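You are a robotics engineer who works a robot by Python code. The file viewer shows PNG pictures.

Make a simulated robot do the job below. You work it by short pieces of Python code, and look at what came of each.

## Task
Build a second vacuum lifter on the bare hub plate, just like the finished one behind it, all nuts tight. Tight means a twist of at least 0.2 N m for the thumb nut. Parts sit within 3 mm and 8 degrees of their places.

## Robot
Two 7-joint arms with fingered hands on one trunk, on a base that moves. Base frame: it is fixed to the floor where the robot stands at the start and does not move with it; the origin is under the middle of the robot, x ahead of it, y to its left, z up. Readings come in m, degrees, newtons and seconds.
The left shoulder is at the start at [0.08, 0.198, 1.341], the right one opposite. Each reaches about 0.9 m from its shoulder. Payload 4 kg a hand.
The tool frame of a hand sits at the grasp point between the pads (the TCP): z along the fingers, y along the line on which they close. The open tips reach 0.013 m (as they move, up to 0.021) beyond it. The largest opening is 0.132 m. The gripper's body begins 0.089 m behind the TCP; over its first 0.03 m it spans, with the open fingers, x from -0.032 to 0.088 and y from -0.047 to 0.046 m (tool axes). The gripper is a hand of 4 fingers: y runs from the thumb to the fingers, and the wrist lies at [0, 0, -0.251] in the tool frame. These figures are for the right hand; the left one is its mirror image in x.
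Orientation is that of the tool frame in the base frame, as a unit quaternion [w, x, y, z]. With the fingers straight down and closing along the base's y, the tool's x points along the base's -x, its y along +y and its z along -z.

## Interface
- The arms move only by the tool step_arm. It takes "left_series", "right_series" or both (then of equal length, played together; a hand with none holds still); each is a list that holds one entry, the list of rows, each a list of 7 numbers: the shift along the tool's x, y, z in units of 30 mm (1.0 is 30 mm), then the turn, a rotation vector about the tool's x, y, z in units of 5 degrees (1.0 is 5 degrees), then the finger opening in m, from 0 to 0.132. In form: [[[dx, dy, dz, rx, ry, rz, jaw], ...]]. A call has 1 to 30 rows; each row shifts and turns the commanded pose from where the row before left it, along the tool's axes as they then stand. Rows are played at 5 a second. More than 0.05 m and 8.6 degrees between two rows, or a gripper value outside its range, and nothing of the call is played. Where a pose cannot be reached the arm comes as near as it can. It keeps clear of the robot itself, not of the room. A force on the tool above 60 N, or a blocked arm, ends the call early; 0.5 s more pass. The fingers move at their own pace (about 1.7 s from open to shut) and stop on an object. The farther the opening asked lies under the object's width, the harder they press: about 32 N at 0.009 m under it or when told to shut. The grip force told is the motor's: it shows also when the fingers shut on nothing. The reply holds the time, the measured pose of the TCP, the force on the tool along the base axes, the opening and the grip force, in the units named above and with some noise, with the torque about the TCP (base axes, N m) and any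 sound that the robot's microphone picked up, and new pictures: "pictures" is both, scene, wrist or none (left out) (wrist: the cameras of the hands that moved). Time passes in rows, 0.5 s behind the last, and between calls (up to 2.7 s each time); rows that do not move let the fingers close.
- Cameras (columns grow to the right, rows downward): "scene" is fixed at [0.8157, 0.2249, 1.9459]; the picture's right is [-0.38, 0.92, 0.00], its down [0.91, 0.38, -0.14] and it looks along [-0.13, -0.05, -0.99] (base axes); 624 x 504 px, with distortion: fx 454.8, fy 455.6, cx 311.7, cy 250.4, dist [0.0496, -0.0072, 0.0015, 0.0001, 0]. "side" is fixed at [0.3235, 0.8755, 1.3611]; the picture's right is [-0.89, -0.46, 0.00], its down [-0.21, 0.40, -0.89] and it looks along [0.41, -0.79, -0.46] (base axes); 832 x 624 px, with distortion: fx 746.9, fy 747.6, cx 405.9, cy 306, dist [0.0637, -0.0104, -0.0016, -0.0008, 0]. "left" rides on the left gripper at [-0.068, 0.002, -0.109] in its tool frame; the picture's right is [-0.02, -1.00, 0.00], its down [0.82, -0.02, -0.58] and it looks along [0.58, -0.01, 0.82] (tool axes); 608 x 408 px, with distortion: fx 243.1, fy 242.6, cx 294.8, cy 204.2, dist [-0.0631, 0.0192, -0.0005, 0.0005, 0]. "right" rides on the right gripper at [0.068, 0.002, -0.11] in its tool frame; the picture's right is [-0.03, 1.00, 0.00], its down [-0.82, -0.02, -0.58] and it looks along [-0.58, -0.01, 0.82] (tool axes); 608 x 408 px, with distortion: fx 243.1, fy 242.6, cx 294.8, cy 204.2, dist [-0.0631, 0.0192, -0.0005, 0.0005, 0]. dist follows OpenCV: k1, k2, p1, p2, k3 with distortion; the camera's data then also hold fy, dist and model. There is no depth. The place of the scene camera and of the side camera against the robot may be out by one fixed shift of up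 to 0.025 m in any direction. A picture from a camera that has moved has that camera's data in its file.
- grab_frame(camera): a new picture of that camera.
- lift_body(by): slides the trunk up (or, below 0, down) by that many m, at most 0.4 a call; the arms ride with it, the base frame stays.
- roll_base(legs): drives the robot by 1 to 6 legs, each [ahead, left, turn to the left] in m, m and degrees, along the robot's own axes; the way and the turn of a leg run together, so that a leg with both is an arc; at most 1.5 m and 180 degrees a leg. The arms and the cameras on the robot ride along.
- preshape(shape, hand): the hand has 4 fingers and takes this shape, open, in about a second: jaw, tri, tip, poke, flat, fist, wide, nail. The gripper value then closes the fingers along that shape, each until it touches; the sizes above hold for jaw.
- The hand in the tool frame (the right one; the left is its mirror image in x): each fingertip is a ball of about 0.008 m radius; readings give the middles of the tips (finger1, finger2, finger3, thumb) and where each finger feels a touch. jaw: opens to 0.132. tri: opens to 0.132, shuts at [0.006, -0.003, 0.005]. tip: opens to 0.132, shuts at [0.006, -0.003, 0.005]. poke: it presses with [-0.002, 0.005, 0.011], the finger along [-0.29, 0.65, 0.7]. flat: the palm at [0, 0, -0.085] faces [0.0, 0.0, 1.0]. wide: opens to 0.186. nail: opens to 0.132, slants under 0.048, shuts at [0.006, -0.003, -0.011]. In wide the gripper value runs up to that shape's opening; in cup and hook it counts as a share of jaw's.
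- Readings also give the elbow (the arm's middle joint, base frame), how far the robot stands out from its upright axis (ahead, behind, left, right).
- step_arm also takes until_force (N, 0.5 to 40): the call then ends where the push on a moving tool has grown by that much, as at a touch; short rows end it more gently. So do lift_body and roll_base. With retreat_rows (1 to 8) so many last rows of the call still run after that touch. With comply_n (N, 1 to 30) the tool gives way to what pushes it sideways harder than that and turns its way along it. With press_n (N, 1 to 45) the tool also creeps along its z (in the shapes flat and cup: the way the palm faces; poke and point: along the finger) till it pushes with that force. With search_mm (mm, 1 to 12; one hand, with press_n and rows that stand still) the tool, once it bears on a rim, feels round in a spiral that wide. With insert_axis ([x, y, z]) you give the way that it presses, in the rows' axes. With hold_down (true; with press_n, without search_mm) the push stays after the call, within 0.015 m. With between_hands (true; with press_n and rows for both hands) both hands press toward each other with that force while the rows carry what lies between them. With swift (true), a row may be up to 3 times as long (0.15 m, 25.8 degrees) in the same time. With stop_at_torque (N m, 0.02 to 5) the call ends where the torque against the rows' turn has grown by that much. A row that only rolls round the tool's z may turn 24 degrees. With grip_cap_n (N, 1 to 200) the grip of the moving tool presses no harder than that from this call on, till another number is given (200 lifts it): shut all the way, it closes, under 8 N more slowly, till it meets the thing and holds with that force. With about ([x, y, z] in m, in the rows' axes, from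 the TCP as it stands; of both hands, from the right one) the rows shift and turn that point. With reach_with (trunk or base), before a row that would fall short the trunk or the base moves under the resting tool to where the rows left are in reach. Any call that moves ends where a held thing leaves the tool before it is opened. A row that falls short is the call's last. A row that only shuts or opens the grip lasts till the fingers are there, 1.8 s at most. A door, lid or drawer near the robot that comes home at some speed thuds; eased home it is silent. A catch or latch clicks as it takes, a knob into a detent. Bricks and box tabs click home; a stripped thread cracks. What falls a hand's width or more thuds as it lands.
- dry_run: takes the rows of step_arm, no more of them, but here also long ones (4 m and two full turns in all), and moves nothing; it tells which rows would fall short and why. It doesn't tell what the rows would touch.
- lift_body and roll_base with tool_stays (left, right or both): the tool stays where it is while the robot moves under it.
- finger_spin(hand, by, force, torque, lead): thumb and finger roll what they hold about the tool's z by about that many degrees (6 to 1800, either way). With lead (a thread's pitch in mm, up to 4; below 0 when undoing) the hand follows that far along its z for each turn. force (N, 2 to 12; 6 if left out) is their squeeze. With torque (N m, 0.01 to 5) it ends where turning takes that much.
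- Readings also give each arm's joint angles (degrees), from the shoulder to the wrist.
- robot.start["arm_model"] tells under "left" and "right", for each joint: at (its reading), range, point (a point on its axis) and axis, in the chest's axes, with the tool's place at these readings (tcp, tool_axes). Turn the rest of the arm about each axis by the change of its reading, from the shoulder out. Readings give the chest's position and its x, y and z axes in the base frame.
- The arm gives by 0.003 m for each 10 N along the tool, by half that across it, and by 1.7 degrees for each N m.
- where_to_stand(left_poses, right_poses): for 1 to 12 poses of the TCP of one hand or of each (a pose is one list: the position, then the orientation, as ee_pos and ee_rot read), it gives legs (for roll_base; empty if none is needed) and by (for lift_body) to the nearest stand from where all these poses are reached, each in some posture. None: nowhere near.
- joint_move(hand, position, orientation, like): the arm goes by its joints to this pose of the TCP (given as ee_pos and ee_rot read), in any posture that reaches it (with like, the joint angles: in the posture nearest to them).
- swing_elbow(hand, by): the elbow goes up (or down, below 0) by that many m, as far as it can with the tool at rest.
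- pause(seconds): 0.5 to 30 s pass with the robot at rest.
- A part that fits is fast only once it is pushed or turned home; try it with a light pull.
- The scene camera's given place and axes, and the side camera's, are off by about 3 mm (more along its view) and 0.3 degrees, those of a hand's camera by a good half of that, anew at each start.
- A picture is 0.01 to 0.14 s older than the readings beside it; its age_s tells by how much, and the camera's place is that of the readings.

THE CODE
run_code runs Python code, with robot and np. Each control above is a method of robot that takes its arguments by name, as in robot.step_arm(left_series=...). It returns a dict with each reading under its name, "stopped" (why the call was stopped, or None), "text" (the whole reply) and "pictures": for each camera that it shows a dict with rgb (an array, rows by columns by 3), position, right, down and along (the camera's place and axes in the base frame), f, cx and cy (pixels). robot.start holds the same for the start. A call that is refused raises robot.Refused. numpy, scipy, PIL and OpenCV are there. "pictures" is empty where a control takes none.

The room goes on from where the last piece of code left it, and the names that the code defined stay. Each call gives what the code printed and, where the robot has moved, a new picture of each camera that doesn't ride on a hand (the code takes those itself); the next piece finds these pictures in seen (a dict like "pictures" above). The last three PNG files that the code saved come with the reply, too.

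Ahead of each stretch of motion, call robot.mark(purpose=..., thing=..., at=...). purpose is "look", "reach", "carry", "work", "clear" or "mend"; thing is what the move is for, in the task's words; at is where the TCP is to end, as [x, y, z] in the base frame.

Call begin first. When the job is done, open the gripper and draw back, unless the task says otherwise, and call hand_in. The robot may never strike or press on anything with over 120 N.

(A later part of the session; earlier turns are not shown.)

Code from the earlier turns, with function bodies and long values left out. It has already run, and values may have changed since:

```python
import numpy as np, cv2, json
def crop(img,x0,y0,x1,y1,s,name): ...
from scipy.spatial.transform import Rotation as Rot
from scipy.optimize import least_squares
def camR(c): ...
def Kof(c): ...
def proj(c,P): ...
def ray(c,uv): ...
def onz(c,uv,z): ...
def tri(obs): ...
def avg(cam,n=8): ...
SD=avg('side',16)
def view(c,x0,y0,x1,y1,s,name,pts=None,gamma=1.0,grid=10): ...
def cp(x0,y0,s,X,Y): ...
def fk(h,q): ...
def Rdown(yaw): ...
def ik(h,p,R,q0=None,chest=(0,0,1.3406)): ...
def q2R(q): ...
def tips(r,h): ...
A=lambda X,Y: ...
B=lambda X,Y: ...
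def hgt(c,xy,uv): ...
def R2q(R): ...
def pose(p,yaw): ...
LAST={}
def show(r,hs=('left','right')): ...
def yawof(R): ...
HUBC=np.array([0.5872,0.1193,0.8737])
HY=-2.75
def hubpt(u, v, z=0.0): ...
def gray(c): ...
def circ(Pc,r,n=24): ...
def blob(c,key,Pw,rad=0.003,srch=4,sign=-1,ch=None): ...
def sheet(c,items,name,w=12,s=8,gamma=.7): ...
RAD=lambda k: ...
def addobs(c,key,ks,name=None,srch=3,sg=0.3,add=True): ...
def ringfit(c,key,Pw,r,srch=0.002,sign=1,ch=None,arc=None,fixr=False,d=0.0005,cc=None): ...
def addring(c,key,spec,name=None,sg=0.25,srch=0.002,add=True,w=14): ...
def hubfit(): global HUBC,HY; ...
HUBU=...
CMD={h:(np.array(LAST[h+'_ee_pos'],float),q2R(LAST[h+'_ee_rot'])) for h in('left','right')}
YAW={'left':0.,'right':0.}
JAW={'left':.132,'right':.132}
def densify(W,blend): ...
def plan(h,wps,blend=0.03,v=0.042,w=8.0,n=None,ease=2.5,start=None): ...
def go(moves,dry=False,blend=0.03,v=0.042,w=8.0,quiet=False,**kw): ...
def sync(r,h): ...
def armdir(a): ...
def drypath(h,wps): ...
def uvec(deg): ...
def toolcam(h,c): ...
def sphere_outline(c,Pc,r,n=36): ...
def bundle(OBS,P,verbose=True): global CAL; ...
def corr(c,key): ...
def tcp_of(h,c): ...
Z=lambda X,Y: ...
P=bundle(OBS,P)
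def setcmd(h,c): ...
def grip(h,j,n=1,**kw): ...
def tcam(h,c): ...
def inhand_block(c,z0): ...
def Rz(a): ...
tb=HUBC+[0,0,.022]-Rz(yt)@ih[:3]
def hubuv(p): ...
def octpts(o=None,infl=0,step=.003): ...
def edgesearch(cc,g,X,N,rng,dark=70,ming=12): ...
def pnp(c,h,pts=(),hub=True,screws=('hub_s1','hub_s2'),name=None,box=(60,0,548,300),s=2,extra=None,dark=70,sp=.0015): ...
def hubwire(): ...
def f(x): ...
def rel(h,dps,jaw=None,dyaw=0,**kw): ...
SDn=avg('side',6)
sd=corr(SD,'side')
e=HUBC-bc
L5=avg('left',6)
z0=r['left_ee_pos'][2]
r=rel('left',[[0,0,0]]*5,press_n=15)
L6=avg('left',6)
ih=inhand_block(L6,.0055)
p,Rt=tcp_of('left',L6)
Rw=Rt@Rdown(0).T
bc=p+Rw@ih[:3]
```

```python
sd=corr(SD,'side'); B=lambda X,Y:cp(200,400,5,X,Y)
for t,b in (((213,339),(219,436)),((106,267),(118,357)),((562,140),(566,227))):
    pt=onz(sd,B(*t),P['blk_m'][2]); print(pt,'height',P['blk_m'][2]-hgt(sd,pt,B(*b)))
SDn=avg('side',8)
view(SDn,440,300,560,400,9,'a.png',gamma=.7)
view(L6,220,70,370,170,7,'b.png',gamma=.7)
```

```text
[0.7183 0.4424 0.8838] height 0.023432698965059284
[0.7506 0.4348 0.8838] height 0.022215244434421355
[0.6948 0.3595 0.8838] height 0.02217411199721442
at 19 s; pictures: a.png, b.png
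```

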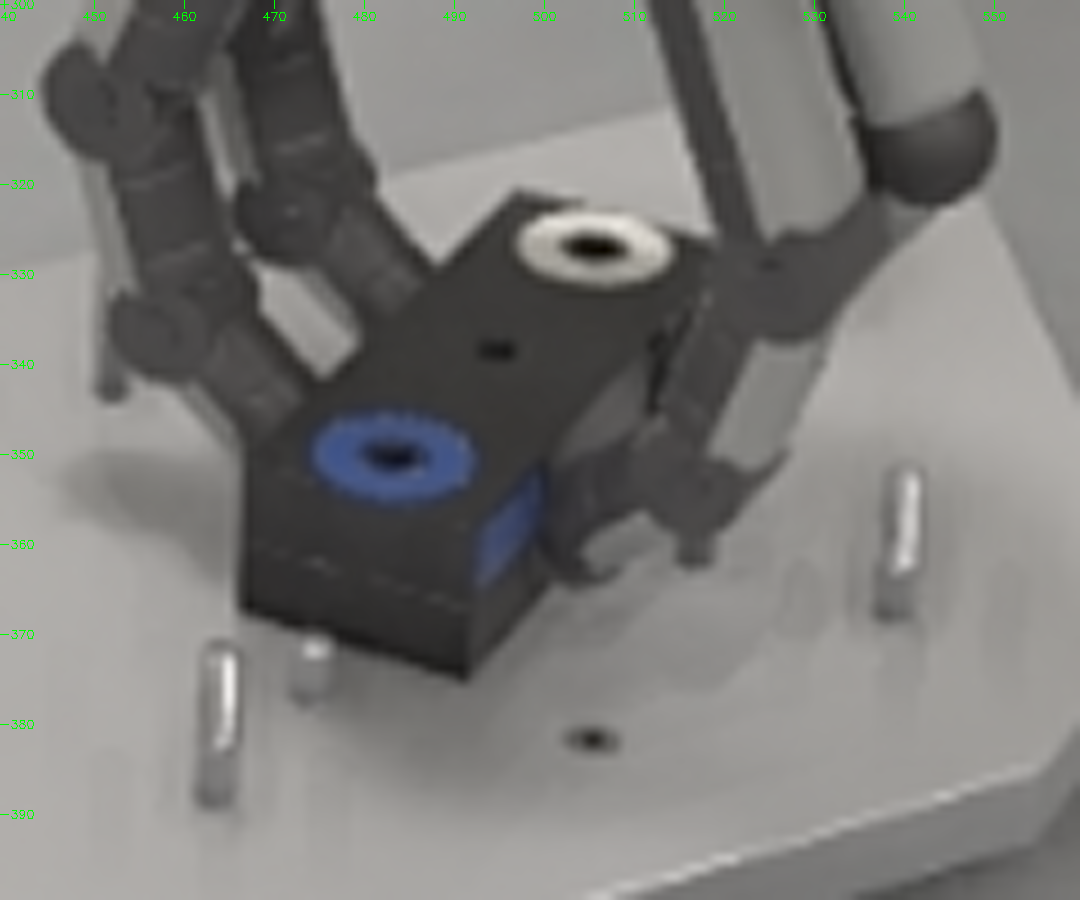

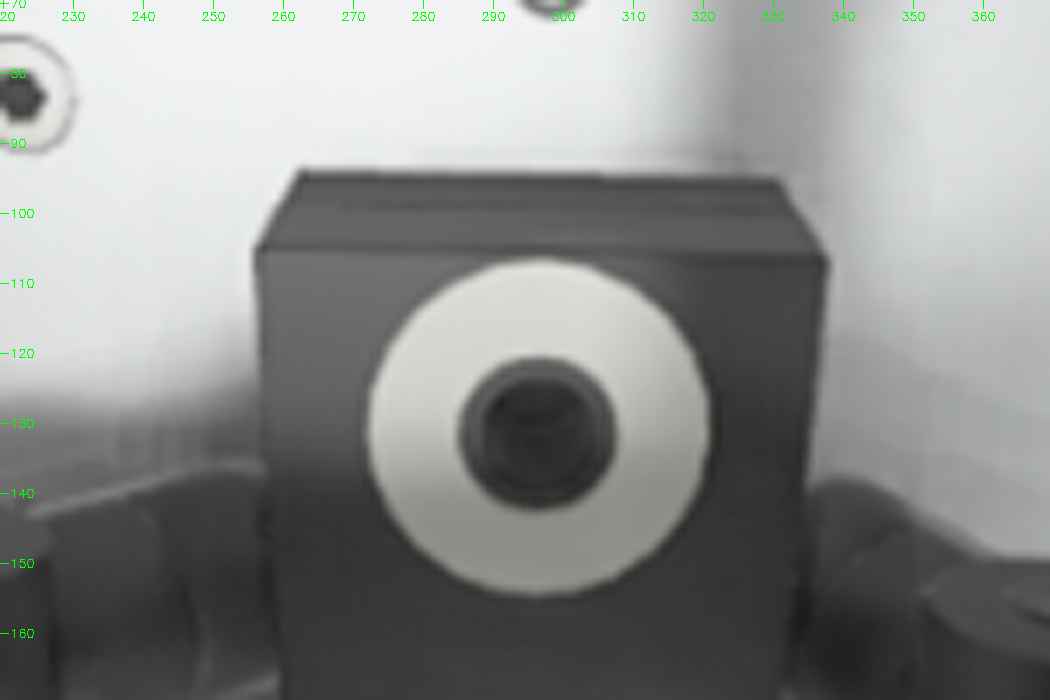

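```python
for q in((239,609),(466,682)): print(hubuv(onz(sd,cp(440,300,9,*q),HUBC[2]))*1000)
B=lambda X,Y:cp(200,400,5,X,Y)
print('block length/2',np.linalg.norm(onz(sd,B(213,339),.8838)-onz(sd,B(562,140),.8838))/2)
print('top from side',[hgt(sd,hubpt(u,0),cp(440,300,9,*q))-HUBC[2] for u,q in((.0331,(393,456)),(0,(497,350)),(-.0331,(594,247)))])
print('a1',armdir('a1'),'post a2 along a1',(P['a2_p']-P['a1_h1'])@uvec(armdir('a1')))
print(CMD,YAW)
```

```text
[42.8576 17.206 ]
[ 44.0393 -16.2472]
block length/2 0.04311879701388146
top from side [np.float64(0.023718176438843996), np.float64(0.023456086909852458), np.float64(0.02361845110759242)]
a1 -97.46576940295648 post a2 along a1 -0.0002970897358175081
{'left': (array([0.5871, 0.123 , 0.8907]), array([[ 0.0487,  0.9988,  0.    ],
       [ 0.9988, -0.0487,  0.    ],
       [ 0.    ,  0.    , -1.    ]])), 'right': (array([ 0.7897, -0.1524,  0.9555]), array([[-0.1347, -0.9909, -0.0069],
       [-0.9909,  0.1347,  0.0013],
       [-0.0004,  0.0071, -1.    ]]))} {'left': np.float64(-92.79130336461661), 'right': np.float64(82.25753699714211)}
at 19 s; pictures: none, as the robot has not moved
```

```python
P['B_w']=hubpt(-.0331,0,.0235);P['B_m']=hubpt(0,0,.0235);P['B_b']=hubpt(.0331,0,.0235)
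robot.mark(purpose='clear',thing='manifold block',at=[0.587,0.123,0.945])
r=grip('left',0.044)
CMD['left']=(CMD['left'][0]+[0,0,-.003],CMD['left'][1])
p0=CMD['left'][0]; n4=P['nut4'].copy()
g1=P['a1_h1'].copy(); g1[2]=0.8945; y1=armdir('a1')+180
mv={'left':[(p0+[0,0,.06],YAW['left'],.044),([.68,.30,.955],-90,.05),(n4+[0,-0.01,.07],-90,.05)],'right':[(g1+[0,0,.03],y1,.032),(g1,y1,.030)]}
r=go(mv,dry=True,blend=.035)
if 'every row' in r['text']:
    robot.mark(purpose='reach',thing='first long arm (right hand), thumb nut (left hand)',at=[float(x) for x in g1])
    r=go(mv,blend=.035)
    R3=avg('right',6); view(R3,100,0,500,260,3,'a.png',pts=proj(corr(R3,'right'),list(P.values())),grid=50,gamma=.7)
```

```text
t 22.3 stopped None
  left [0.5867 0.1236 0.892 ] yaw -92.59 tilt [-0.4   0.25] F [-0.5, 0.4, -0.1] T [0.0, 0.0, 0.02] op 0.0428 gf 0.2 q [-24.2, -49.7, 55.6, 94.8, 44.5, -126.3, 66.2]
  >> left_mean force: [-0.03, 0.07, -0.13] | right_mean force: [-0.03, 0.17, -0.01] | left joints allow a turn about the tool's z of: [250.0, -110.0]
  tips [[-0.0187, 0.0301, 0.0061], [0.0188, 0.0295, 0.0059], [0.0178, -0.0296, 0.0052], [-0.0186, -0.0302, 0.0064]]
13 rows: every row is in reach
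left fingertips at the last pose, as now bent (base frame): [[0.714, 0.475, 0.936], [0.714, 0.511, 0.938], [0.654, 0.511, 0.938], [0.654, 0.474, 0.937]]
right fingertips at the last pose, as now bent (base frame): [[0.764, -0.158, 0.889], [0.769, -0.123, 0.889], [0.818, -0.129, 0.889], [0.814, -0.165, 0.889]]
t 24.4 stopped stopped in row 7 (left hand): the arm was blocked (arm near the robot's body); the commanded pose is now the measured one
  left [0.6391 0.2268 0.9503] yaw -91.38 tilt [-0.16  0.16] F [1.0, 0.1, -0.4] T [0.01, 0.02, -0.02] op 0.0481 gf 0.0 q [1.8, -47.0, 65.4, 92.8, 57.6, -145.1, 54.6]
  right [ 0.789  -0.1476  0.9351] yaw 82.30 tilt [-0.31  0.18] F [0.4, 0.1, -0.2] T [-0.03, -0.04, 0.01] op 0.0318 gf 0.0 q [-4.1, -18.1, 75.4, 43.3, 135.8, 125.7, -32.5]
  >> left joints allow a turn about the tool's z of: [240.0, -130.0] | right joints allow a turn about the tool's z of: [230.0, -140.0] | stops so far: 1 | stopped in row 7 (left hand): the arm was blocked (arm near the robot's body); the commanded pose is now the measured one
  err mm [ -45.1 -265.1    6.6] rows 13
  err mm [-3.  -2.2 40.6] rows 13
at 24 s; pictures: scene, side, a.png
```

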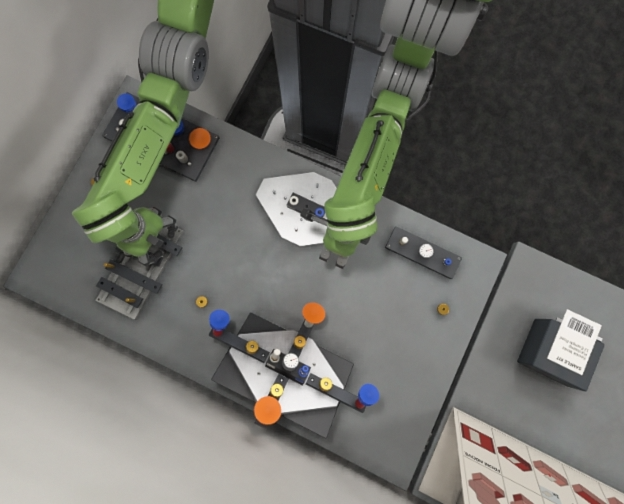

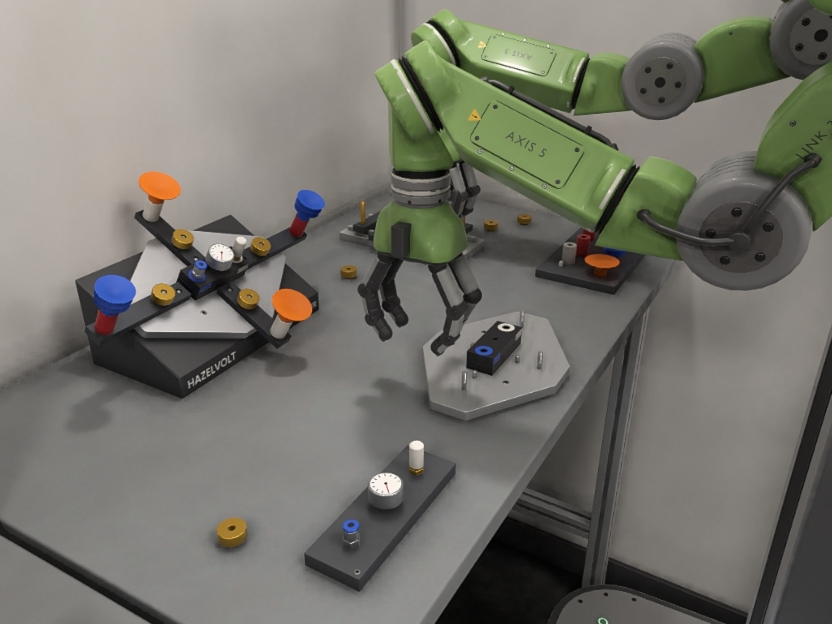

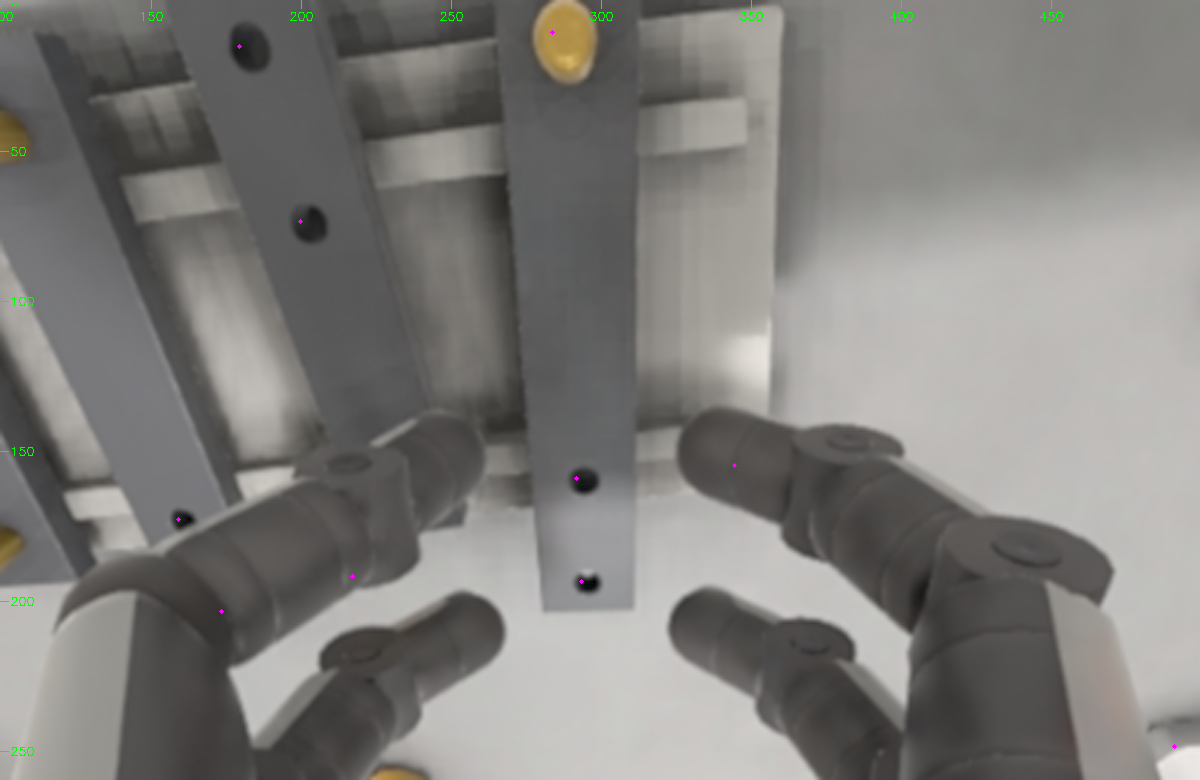

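```python
def holepts(c,h,ks,r=.0033,srch=.003,sg=.4):
    out=[]
    for k in ks:
        Pc,rr,q=ringfit(c,h,P[k],r,srch); print(k,np.round((Pc-P[k])[:2]*1000,1),'r%.1f q%.1f'%(rr*1000,q),end='; ')
        if q>2.2 and abs(rr-r)<.0006: out.append((P[k],proj(corr(c,h),Pc)[0],sg))
    print(); return out
pnp(R3,'right',holepts(R3,'right',['a1_h1','a2_h0','a2_h1','a3_h1','a1_h0']),hub=False)
setcmd('right',R3); print(CMD['right'][0],YAW['right'],np.degrees(CMD['right'][1][:2,2]))
mv={'left':[([.70,.245,.955],-90,.05),([.705,.39,.955],-90,.05),(n4+[0,-0.01,.07],-90,.05)],'right':[(g1+[0,0,.025],y1,.031),(g1,y1,.030)]}
r=go(mv,dry=True,blend=.04)
if 'every row' in r['text']:
    r=go(mv,blend=.04)
    R4=avg('right',6); view(R4,100,0,500,260,3,'a.png',pts=proj(corr(R4,'right'),list(P.values())),grid=50,gamma=.7)
    pnp(R4,'right',holepts(R4,'right',['a1_h1','a2_h0','a2_h1','a1_h0']),hub=False); p,Rt=tcp_of('right',R4); print((p-g1)*1000,yawof(Rt)-y1,np.degrees(Rt[:2,2]))
```

```text
a1_h1 [-1.7  1.1] r3.4 q4.6; a2_h0 [-1.6  0.6] r3.5 q3.9; a2_h1 [-1.6  0.7] r3.4 q3.4; a3_h1 [-1.1  0.2] r2.7 q4.8; a1_h0 [-1.5  1.2] r3.0 q5.5; 
pnp d [ 1.74 -0.72 -0.62] [-0.02 -0.02  0.08] infl 0.00 edges 0 med 0.00 pts [-0.1 -0.2 -0.   0.1 -0.1 -0.   0.1 -0. ]
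[ 0.7916 -0.1497  0.936 ] 82.28812981480002 [-0.4428  0.0503]
10 rows: every row is in reach
left fingertips at the last pose, as now bent (base frame): [[0.718, 0.473, 0.938], [0.717, 0.509, 0.938], [0.652, 0.51, 0.938], [0.653, 0.473, 0.937]]
right fingertips at the last pose, as now bent (base frame): [[0.765, -0.158, 0.89], [0.769, -0.122, 0.89], [0.817, -0.129, 0.89], [0.812, -0.164, 0.89]]
t 27.7 stopped None
  left [0.6854 0.4917 0.9432] yaw -90.00 tilt [-0.24  0.08] F [0.9, 0.2, -0.5] T [0.0, -0.02, 0.01] op 0.0481 gf 0.0 q [41.8, -9.7, 53.4, 66.7, 56.1, -142.9, 14.3]
  right [ 0.7908 -0.1434  0.894 ] yaw 82.30 tilt [0.18 0.31] F [-0.3, 0.0, 0.2] T [0.03, 0.0, -0.02] op 0.0299 gf 0.0 q [-4.5, -17.4, 70.9, 41.6, 141.2, 116.7, -26.9]
  >> left joints allow a turn about the tool's z of: [200.0, -170.0] | right joints allow a turn about the tool's z of: [210.0, -150.0] | stops so far: 1
  err mm [ 1.2 -0.2 -0.5] rows 10
  err mm [-1.2  2.  -0.5] rows 10
a1_h1 [-0.2  1.4] r3.4 q4.3; a2_h0 [-0.7  1.7] r3.1 q3.0; a2_h1 [-0.4  1.3] r3.4 q4.4; a1_h0 [-0.3  1.2] r3.2 q5.6; 
pnp d [ 0.25 -1.53  0.52] [-0.05 -0.02  0.08] infl 0.00 edges 0 med 0.00 pts [ 0.1 -0.4 -0.6 -0.4  1.1  1.3 -0.3  0. ]
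[-0.9903 -0.6018  1.244 ] -0.20491512010025303 [-0.0369  0.254 ]
at 28 s; pictures: scene, side, a.png
```

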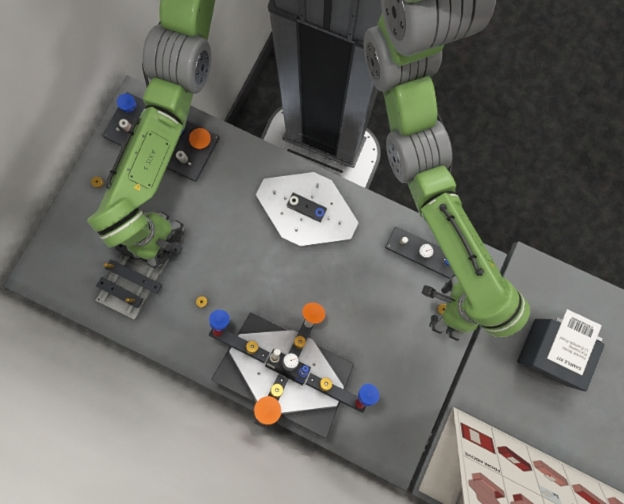

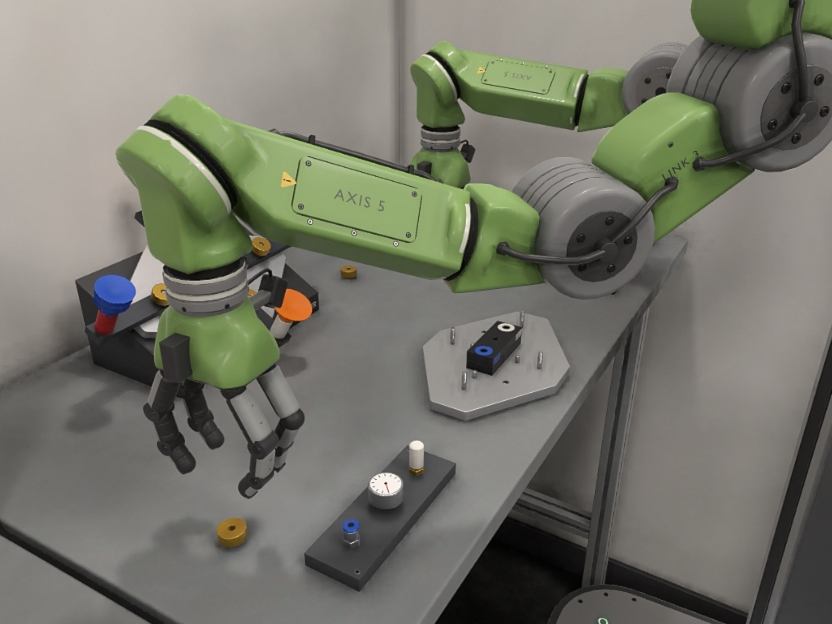

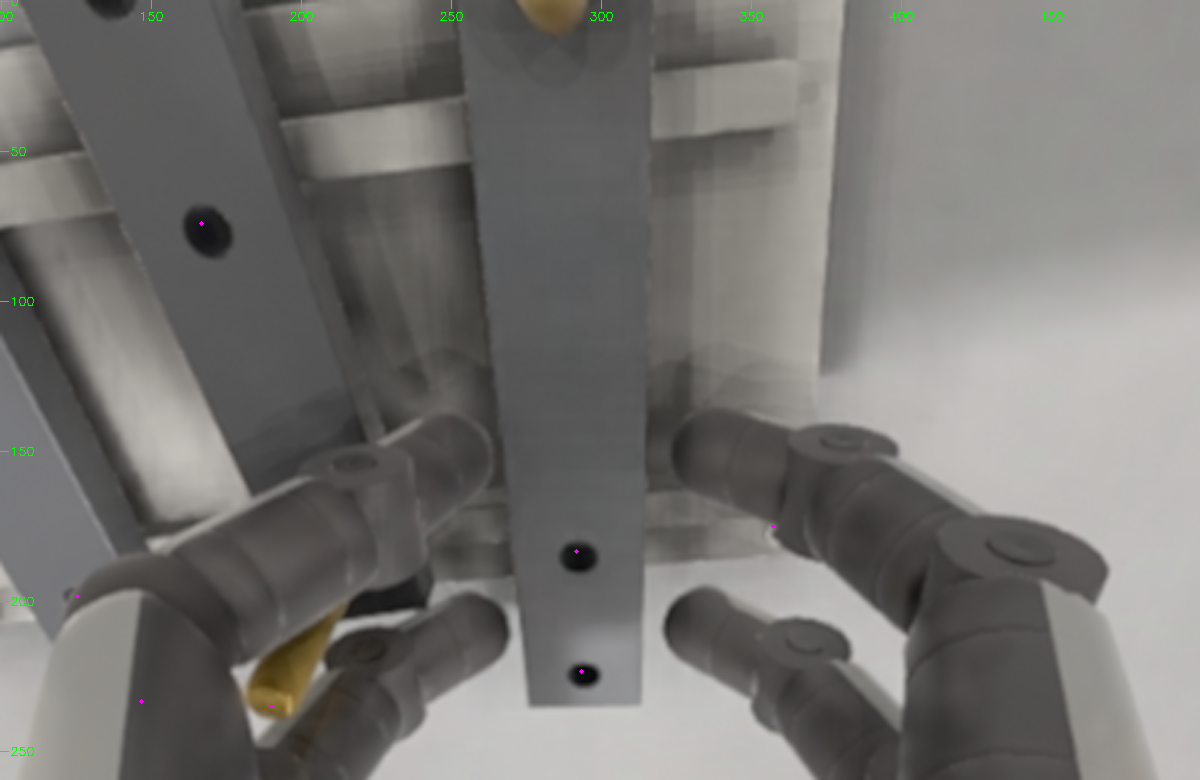

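```python
r=rel('right',[[.0008,0,-.0013]],jaw=.030)
r=grip('right',0.012,grip_cap_n=25); print(r.get('right_touch'))
R5=avg('right',6)
def inhand_arm(c,z0,side=1,name=None):
    """side +1: post toward the camera. returns stud-hole top centre in the hand frame and direction to the post"""
    tc=tcam('right',c); uv=[]; u=np.array([-1.,0,0])*side; out=[]
    for s_ in (0,-.028):
        Pc,r_,q=ringfit(c,'right',np.array([0,0,z0])+u*s_,.0033,.003,cc=tc); uv.append(proj(tc,Pc)[0]); print(np.round(Pc*1000,2),round(r_*1000,2),round(q,1)); out.append(Pc)
    return out,uv
o,uv=inhand_arm(R5,-.0028)
view(R5,200,0,400,260,4,'a.png',pts=uv,grid=50,gamma=.6)
pnp(R5,'right',holepts(R5,'right',['a2_h1']),hub=False); print(tcp_of('right',R5)[0])
```

```text
t 28.4 stopped None
  right [ 0.793  -0.1431  0.894 ] yaw 82.30 tilt [0.02 0.32] F [0.1, 0.1, 0.7] T [0.0, -0.03, -0.02] op 0.0299 gf 0.1 q [-4.6, -17.0, 70.6, 41.4, 141.2, 116.6, -26.7]
  >> right joints allow a turn about the tool's z of: [210.0, -150.0] | stops so far: 1
t 29.5 stopped None
  right [ 0.7903 -0.1423  0.8922] yaw 82.30 tilt [0.02 0.32] F [0.2, 0.5, -0.4] T [0.03, -0.02, -0.01] op 0.0203 gf 25.2 q [-4.6, -17.1, 70.6, 41.5, 141.3, 116.5, -26.6]
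  >> left_mean force: [0.06, -0.12, 0.16] | right_mean force: [0.29, -0.04, 0.0] | right_touch: [[0.0182, 0.0119, 0.0039], [-0.0177, 0.0118, 0.0045], [-0.0187, -0.0125, 0.004], [0.0183, -0.0123, 0.0052]] | right joints allow a turn about the tool's z of: [210.0, -150.0] | stops so far: 1
  tips [[0.0177, 0.0169, 0.0037], [-0.0182, 0.0173, 0.0041], [-0.0185, -0.0165, 0.0041], [0.0182, -0.016, 0.0047]]
[[0.0182, 0.0119, 0.0039], [-0.0177, 0.0118, 0.0045], [-0.0187, -0.0125, 0.004], [0.0183, -0.0123, 0.0052]]
[ 0.67  0.37 -2.8 ] 3.44 4.1
[29.15  0.44 -2.8 ] 3.27 5.5
a2_h1 [1.1 1.5] r3.4 q4.3; 
pnp d [-0.88 -1.45 -0.44] [-0.01  0.01 -0.04] infl 0.00 edges 0 med 0.00 pts [ 0.  -0.1]
[ 0.7918 -0.1451  0.8934]
at 30 s; pictures: scene, side, a.png
```

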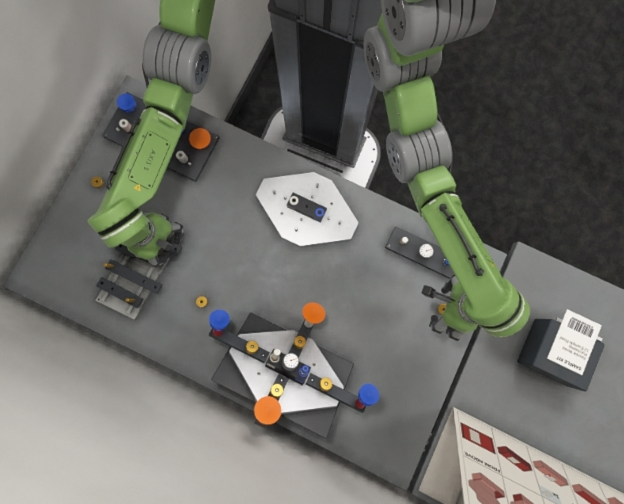

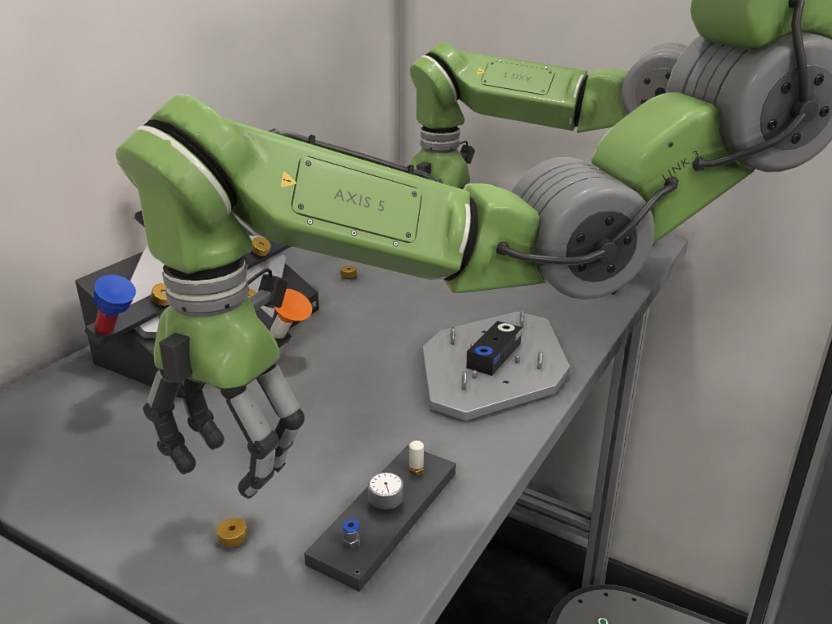

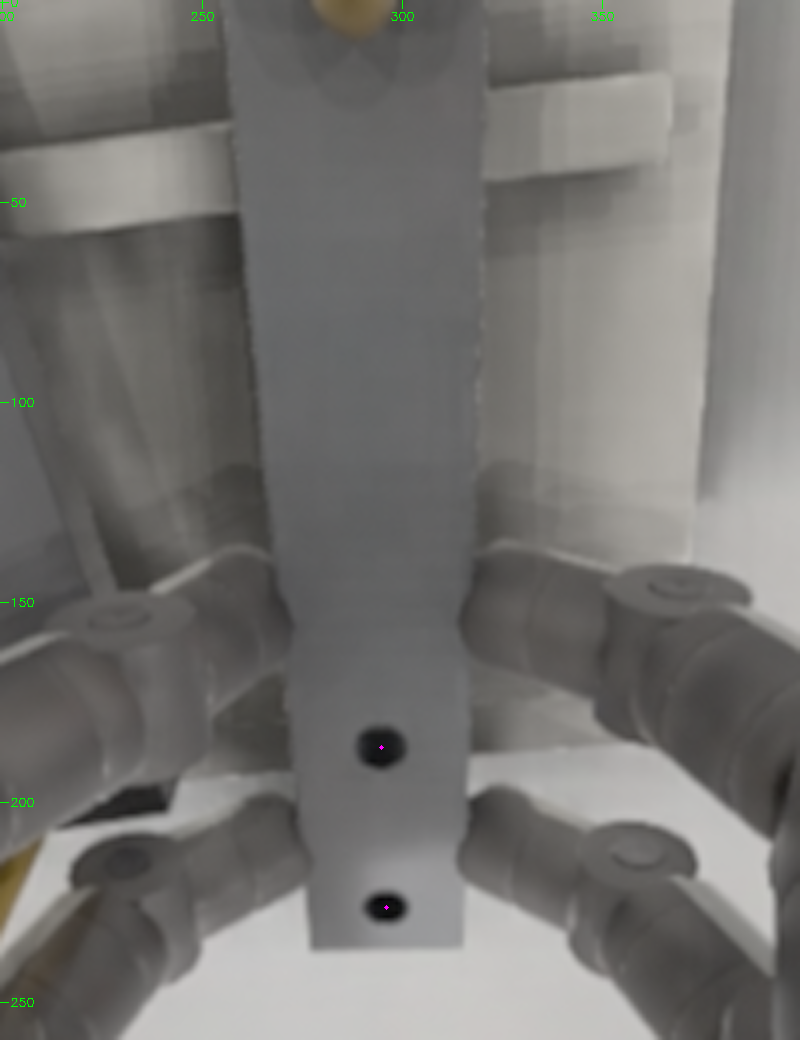

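```python
def arm_state(c,side,z0):
    tc=tcam('right',c); o,uv=inhand_arm(c,z0,side)
    # long edges give the yaw
    g=gray(c); res=[]
    xs=np.r_[np.linspace(-.062,-.034,10)] if side==1 else np.linspace(.034,.06,10)
    def f(x): return (proj(tc,[x[:3],x[:3]-.028*uvec(x[3])])-uv).ravel()
    s=least_squares(lambda x:np.r_[f(x)/.15,(x[2]-z0)/.0006],[0,0,z0,180 if side==1 else 0],x_scale=[1e-3]*3+[1]); print('arm in hand',np.round(s.x[:3]*1000,2),round(s.x[3],2)); return s.x
def arm_err(c,side,z0,stud,dirw,name=None):
    pnp(c,'right'); ih=arm_state(c,side,z0); p,Rt=tcp_of('right',c); Rw=Rt@Rdown(0).T
    h1=p+Rw@ih[:3]; ye=(yawof(Rt)+ih[3]-dirw+180)%360-180
    print('tcp',p,'tilt',np.degrees(Rt[:2,2]),'hole top - stud base mm',np.round((h1-stud)*1000,2),'yaw err %.2f'%ye)
    if name:
        cc=corr(c,'right'); view(c,90,0,520,300,2,name,pts=np.vstack([proj(cc,hubwire()),proj(cc,octpts()[0])]),grid=50,gamma=.8)
    return h1-stud,ye
setcmd('right',R5); CMD['right']=(CMD['right'][0],Rdown(YAW['right']))
ih=arm_state(R5,1,-.0015)
stud=hubpt(*HUBU['sR']); dirw=HY-90; yt=HY+90
ta=stud+[0,0,.010]-Rz(yt)@ih[:3]; p0=CMD['right'][0]
mv={'right':[(p0+[0,0,.07],YAW['right'],.012),(ta+[0,0,.06],yt,.012),(ta+[0,0,.027],yt,.012)]}
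r=go(mv,dry=True,blend=.025,v=.035)
if 'every row' in r['text']:
    robot.mark(purpose='carry',thing='first long arm',at=[float(x) for x in ta])
    r=go(mv,blend=.025,v=.035)
    R6=avg('right',6); e,ye=arm_err(R6,1,-.0015,stud,dirw,'a.png')
```

```text
[-0.1  0.4 -1.5] 3.39 4.2
[28.02  0.46 -1.5 ] 3.24 5.5
arm in hand [-0.23  0.4  -1.25] 180.13
13 rows: every row is in reach
right fingertips at the last pose, as now bent (base frame): [[0.565, 0.02, 0.907], [0.566, 0.056, 0.907], [0.599, 0.054, 0.908], [0.598, 0.018, 0.907]]
t 32.5 stopped None
  right [0.5826 0.0372 0.9129] yaw 87.89 tilt [0.33 0.16] F [1.3, 0.5, -1.0] T [0.02, 0.02, -0.03] op 0.0205 gf 25.0 q [-46.5, -46.3, 74.2, 73.4, 135.4, 126.0, 4.3]
  >> right_touch: [[0.0175, 0.0124, 0.004], [-0.0174, 0.0128, 0.0039], [-0.0175, -0.012, 0.0042], [0.0171, -0.0121, 0.0038]] | right joints allow a turn about the tool's z of: [180.0, -180.0] | stops so far: 1
  err mm [-1.3  0.9  0.4] rows 13
pnp d [-0.56  0.71 -0.34] [ 0.02 -0.04  0.21] infl -0.52 edges 80 med 0.07 pts [ 1.9  0.4  0.4 -1.9]
[ 0.65  0.41 -1.5 ] 2.68 2.4
[28.38  0.72 -1.5 ] 3.15 2.6
arm in hand [ 0.92  0.4  -2.03] 180.64
tcp [0.5826 0.037  0.9126] tilt [0.1325 0.0911] hole top - stud base mm [-1.19  1.86 36.31] yaw err 1.25
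at 33 s; pictures: scene, side, a.png
```

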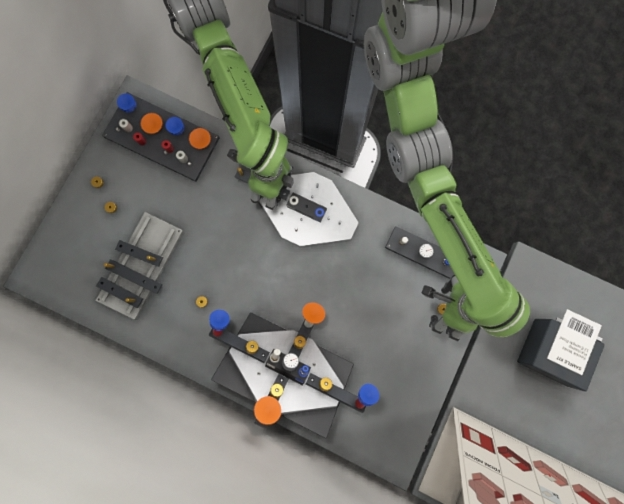

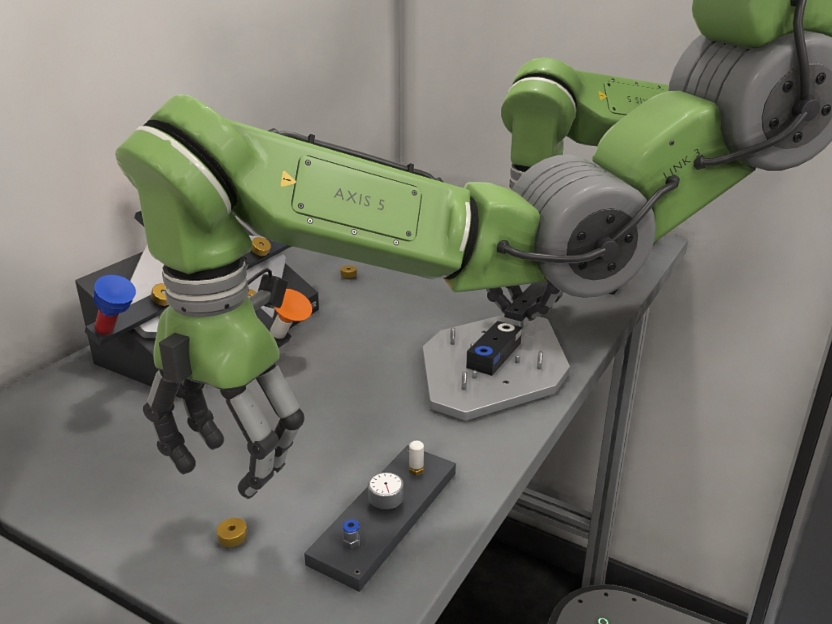

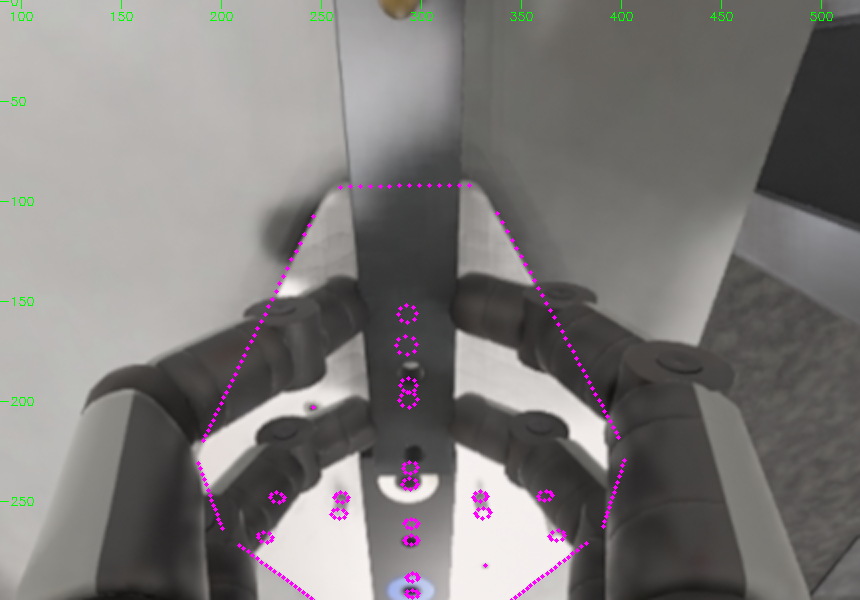

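```python
E=pnp(R6,'right'); cc=corr(R6,'right'); tc=tcam('right',R6)
ih0=np.array([-.0002,.0004,-.0014,180.1])
def armwire(ih,L=.118):
    u=uvec(ih[3]); v=np.cross([0,0,1.],u); c0=ih[:3]
    return np.vstack([circ(c0,.0033,10),circ(c0-.028*u,.0033,10)]+[[c0+s*u+w*.012*v for s in np.arange(-.038,L-.028,.006)] for w in(1,-1)]+[[c0-.038*u+w*v for w in np.arange(-.012,.0121,.004)]])
view(R6,175,75,415,330,5,'a.png',pts=np.vstack([[e[1] for e in E],proj(tc,armwire(ih0)),proj(cc,[P['hub_s1'],P['hub_s2'],P['B_w'],P['B_m'],P['B_b']])]),gamma=.7)
```

```text
pnp d [-0.56  0.71 -0.34] [ 0.02 -0.04  0.21] infl -0.52 edges 80 med 0.07 pts [ 1.9  0.4  0.4 -1.9]
at 33 s; pictures: a.png
```

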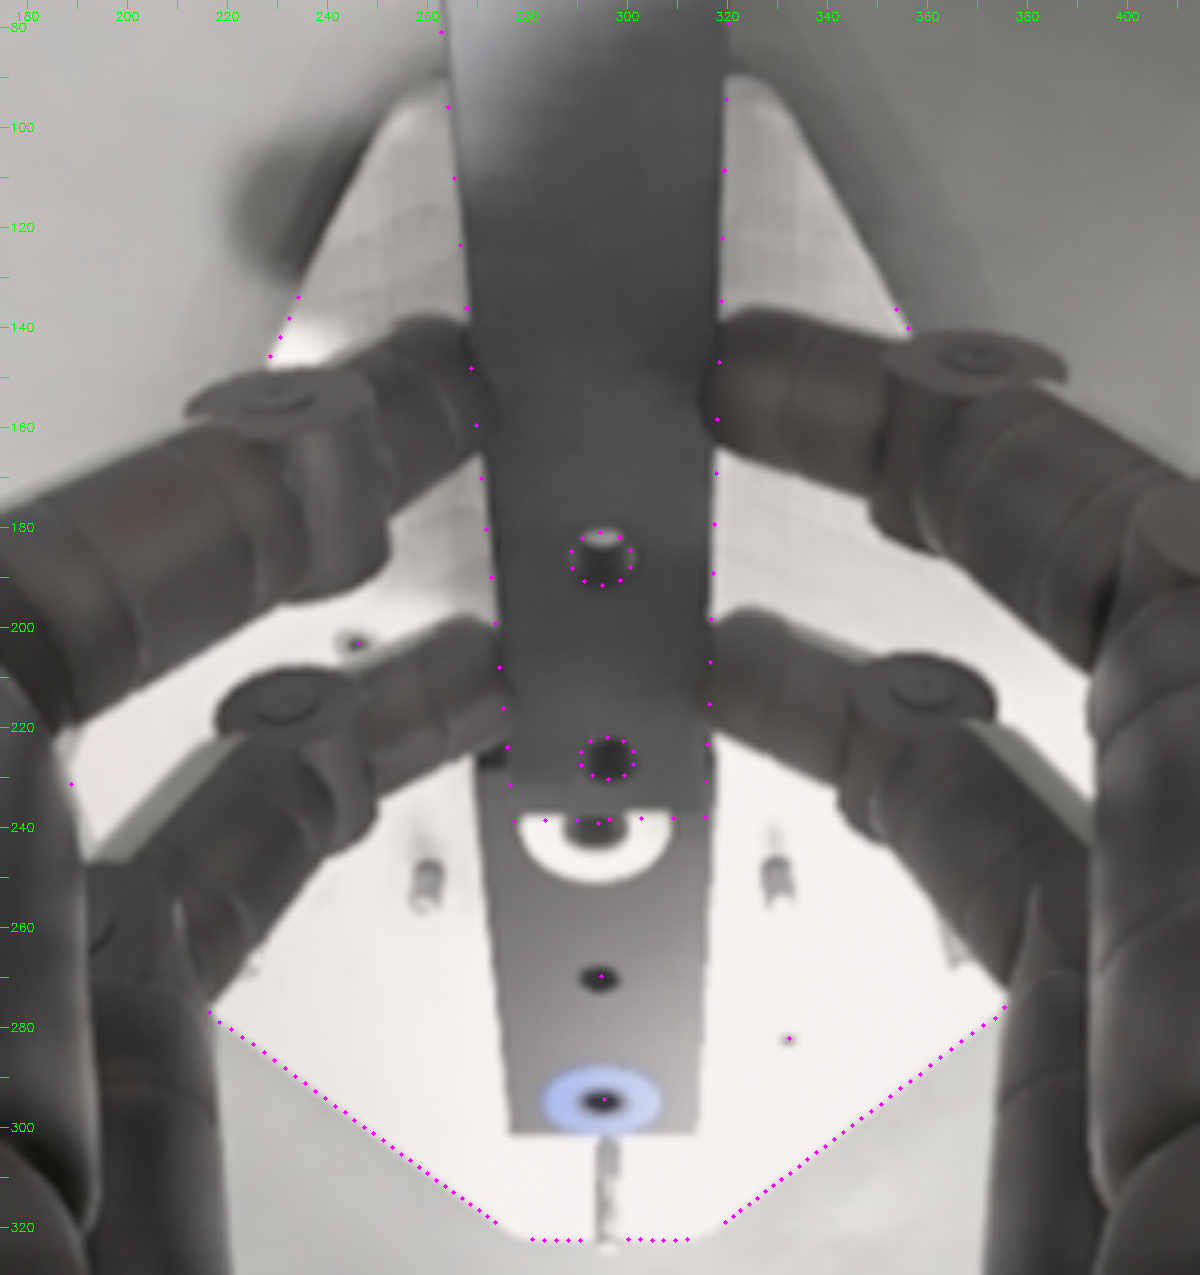

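```python
_es=edgesearch
def edgesearch(cc,g,X,N,rng,dark=70,ming=7): return _es(cc,g,X,N,rng,dark,ming)
def arm_err(c,ih,stud,dirw,name=None,box=(175,75,415,330),s=4,L=.118,pts=()):
    E=pnp(c,'right',pts); p,Rt=tcp_of('right',c); Rw=Rt@Rdown(0).T
    h1=p+Rw@ih[:3]; ye=(yawof(Rt)+ih[3]-dirw+180)%360-180
    print('tcp',p,'tilt',np.degrees(Rt[:2,2]),'hole top - stud base mm',np.round((h1-stud)*1000,2),'yaw err %.2f'%ye)
    if name:
        cc=corr(c,'right'); view(c,*box,s,name,pts=np.vstack([[e[1] for e in E],proj(tcam('right',c),armwire(ih,L)),proj(cc,[P['hub_s1'],P['hub_s2'],P['B_w'],P['B_m'],P['B_b']])]),grid=50,gamma=.7)
    return h1-stud,ye
e,ye=arm_err(R6,ih0,stud,dirw)
def lower(h,e,ye,total,f=10,first=.002,step=.003):
    p,R=CMD[h]; rows=[]; j=JAW[h]; z=0
    dps=[[-e[0]*.6,-e[1]*.6,-first/2],[-e[0]*.4,-e[1]*.4,-first/2]]; n=int(np.ceil((total-first)/step)); dps+=[[0,0,-(total-first)/n]]*n
    for i,d in enumerate(dps):
        Rn=Rz(-ye/2 if i<2 else 0)@R; rows.append([float(x) for x in np.r_[R.T@np.array(d,float)/.03,np.degrees(Rot.from_matrix(R.T@Rn).as_rotvec())/5,j]]); R=Rn; p=p+d
    z0=LAST[h+'_ee_pos'][2]
    r=robot.step_arm(**{h+'_series':[rows]},until_force=f); YAW[h]-=ye
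    CMD[h]=(np.array(r[h+'_ee_pos'],float) if r['stopped'] else p,R); show(r,[h]); print('  went down mm',round((z0-r[h+'_ee_pos'][2])*1000,1)); return r
r=lower('right',e,ye,e[2]-.010+.005,f=8)
R7=avg('right',6); e2,ye2=arm_err(R7,ih0,stud,dirw,'a.png')
```

```text
pnp d [-0.61  0.59 -0.25] [ 0.02 -0.04  0.2 ] infl -0.50 edges 81 med 0.07 pts [ 2.   0.7  0.3 -1.8]
tcp [0.5826 0.0369 0.9127] tilt [0.135  0.0883] hole top - stud base mm [-1.26  0.61 37.02] yaw err 0.70
t 35.2 stopped stopped in row 11 (right hand): the force on the tool changed by as much as was asked; the commanded pose now lies on the row's line, as far along as the tool got
  right [0.584  0.0377 0.8924] yaw 86.76 tilt [0.08 0.08] F [-1.0, 0.9, -0.4] T [0.03, 0.03, -0.06] op 0.0209 gf 24.9 q [-46.0, -44.1, 70.5, 72.7, 137.6, 122.6, 6.7]
  >> right_touch: [[0.0179, 0.0117, 0.0034], [-0.0184, 0.0126, 0.0046], [-0.0181, -0.0116, 0.004], [0.018, -0.0114, 0.0041]] | right joints allow a turn about the tool's z of: [180.0, -180.0] | stops so far: 1 | stopped in row 11 (right hand): the force on the tool changed by as much as was asked; the commanded pose now lies on the row's line, as far along as the tool got
  went down mm 20.5
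pnp d [-0.23 -0.96  1.34] [-0.    0.02  0.11] infl -0.13 edges 60 med 0.06 pts []
tcp [0.5845 0.0364 0.8941] tilt [-0.1667  0.175 ] hole top - stud base mm [ 0.66  0.13 18.39] yaw err -0.42
at 35 s; pictures: scene, side, a.png
```

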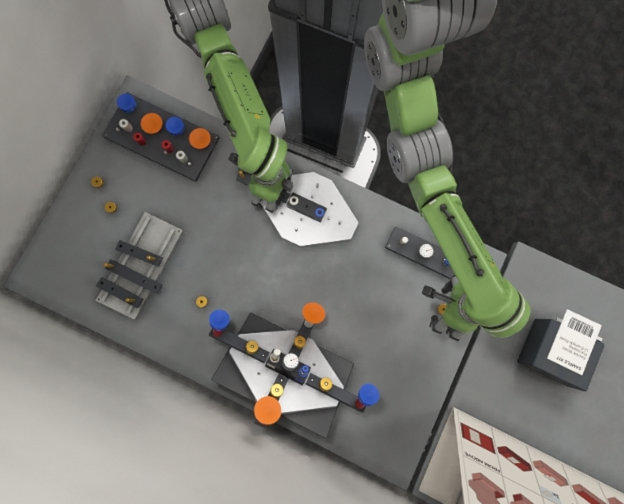

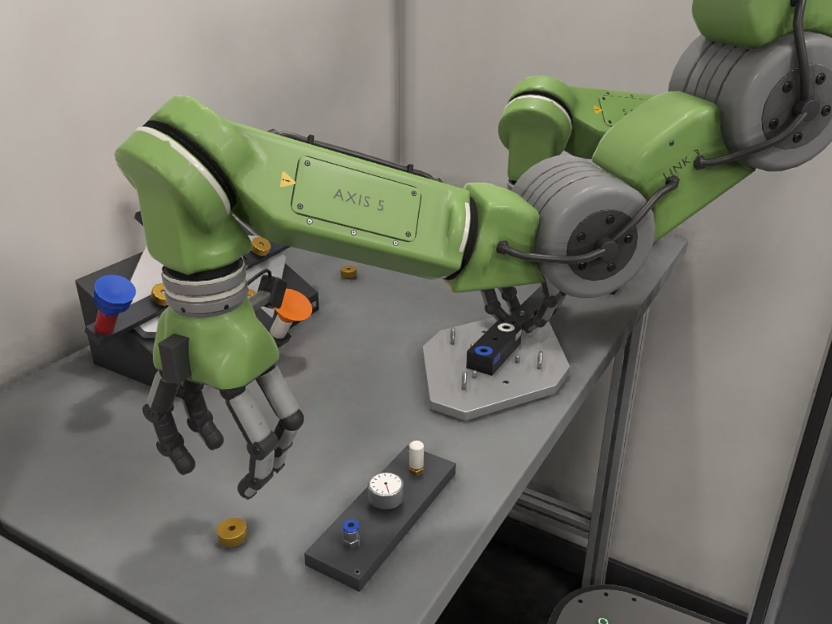

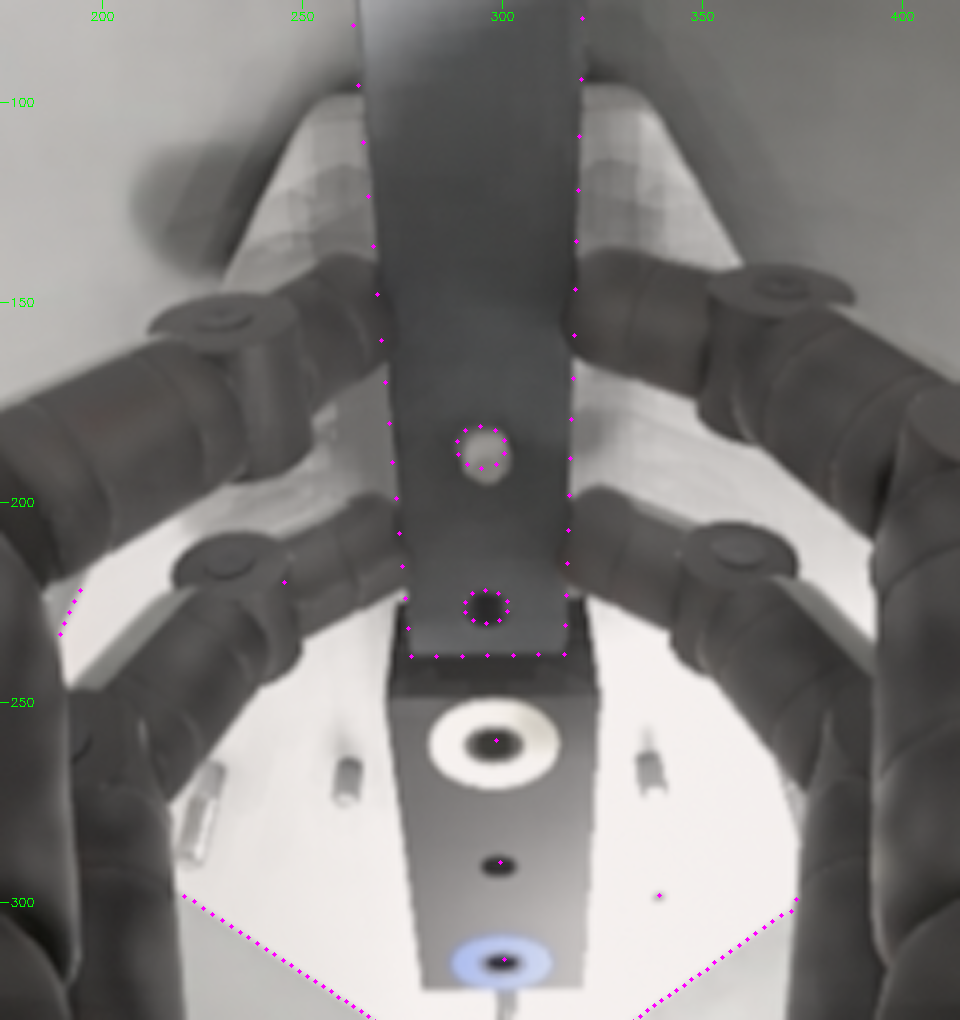

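```python
r=lower('right',np.array([.0007,0,0]),-0.5,.012,f=10,first=.0002,step=.002)
R7=avg('right',6); e2,ye2=arm_err(R7,ih0,stud,dirw,'a.png')
```

```text
t 37.0 stopped stopped in row 6 (right hand): the force on the tool changed by as much as was asked; the commanded pose now lies on the row's line, as far along as the tool got
  right [0.5839 0.0377 0.8923] yaw 87.25 tilt [0.08 0.08] F [0.3, 1.2, 0.0] T [0.01, 0.02, 0.0] op 0.021 gf 25.2 q [-46.0, -44.1, 70.4, 72.7, 137.6, 122.6, 6.2]
  >> right_touch: [[0.0182, 0.0121, 0.0038], [-0.0179, 0.0127, 0.0047], [-0.0181, -0.0129, 0.0032], [0.0178, -0.0108, 0.004]] | right joints allow a turn about the tool's z of: [180.0, -180.0] | stops so far: 1 | stopped in row 6 (right hand): the force on the tool changed by as much as was asked; the commanded pose now lies on the row's line, as far along as the tool got
  went down mm 0.1
pnp d [-0.03 -2.4   0.8 ] [ 0.01 -0.03 -0.08] infl -0.06 edges 62 med 0.07 pts []
tcp [0.5839 0.0353 0.8946] tilt [-0.0834  0.1337] hole top - stud base mm [-0.02 -0.96 18.91] yaw err -0.05
at 37 s; pictures: scene, side, a.png
```

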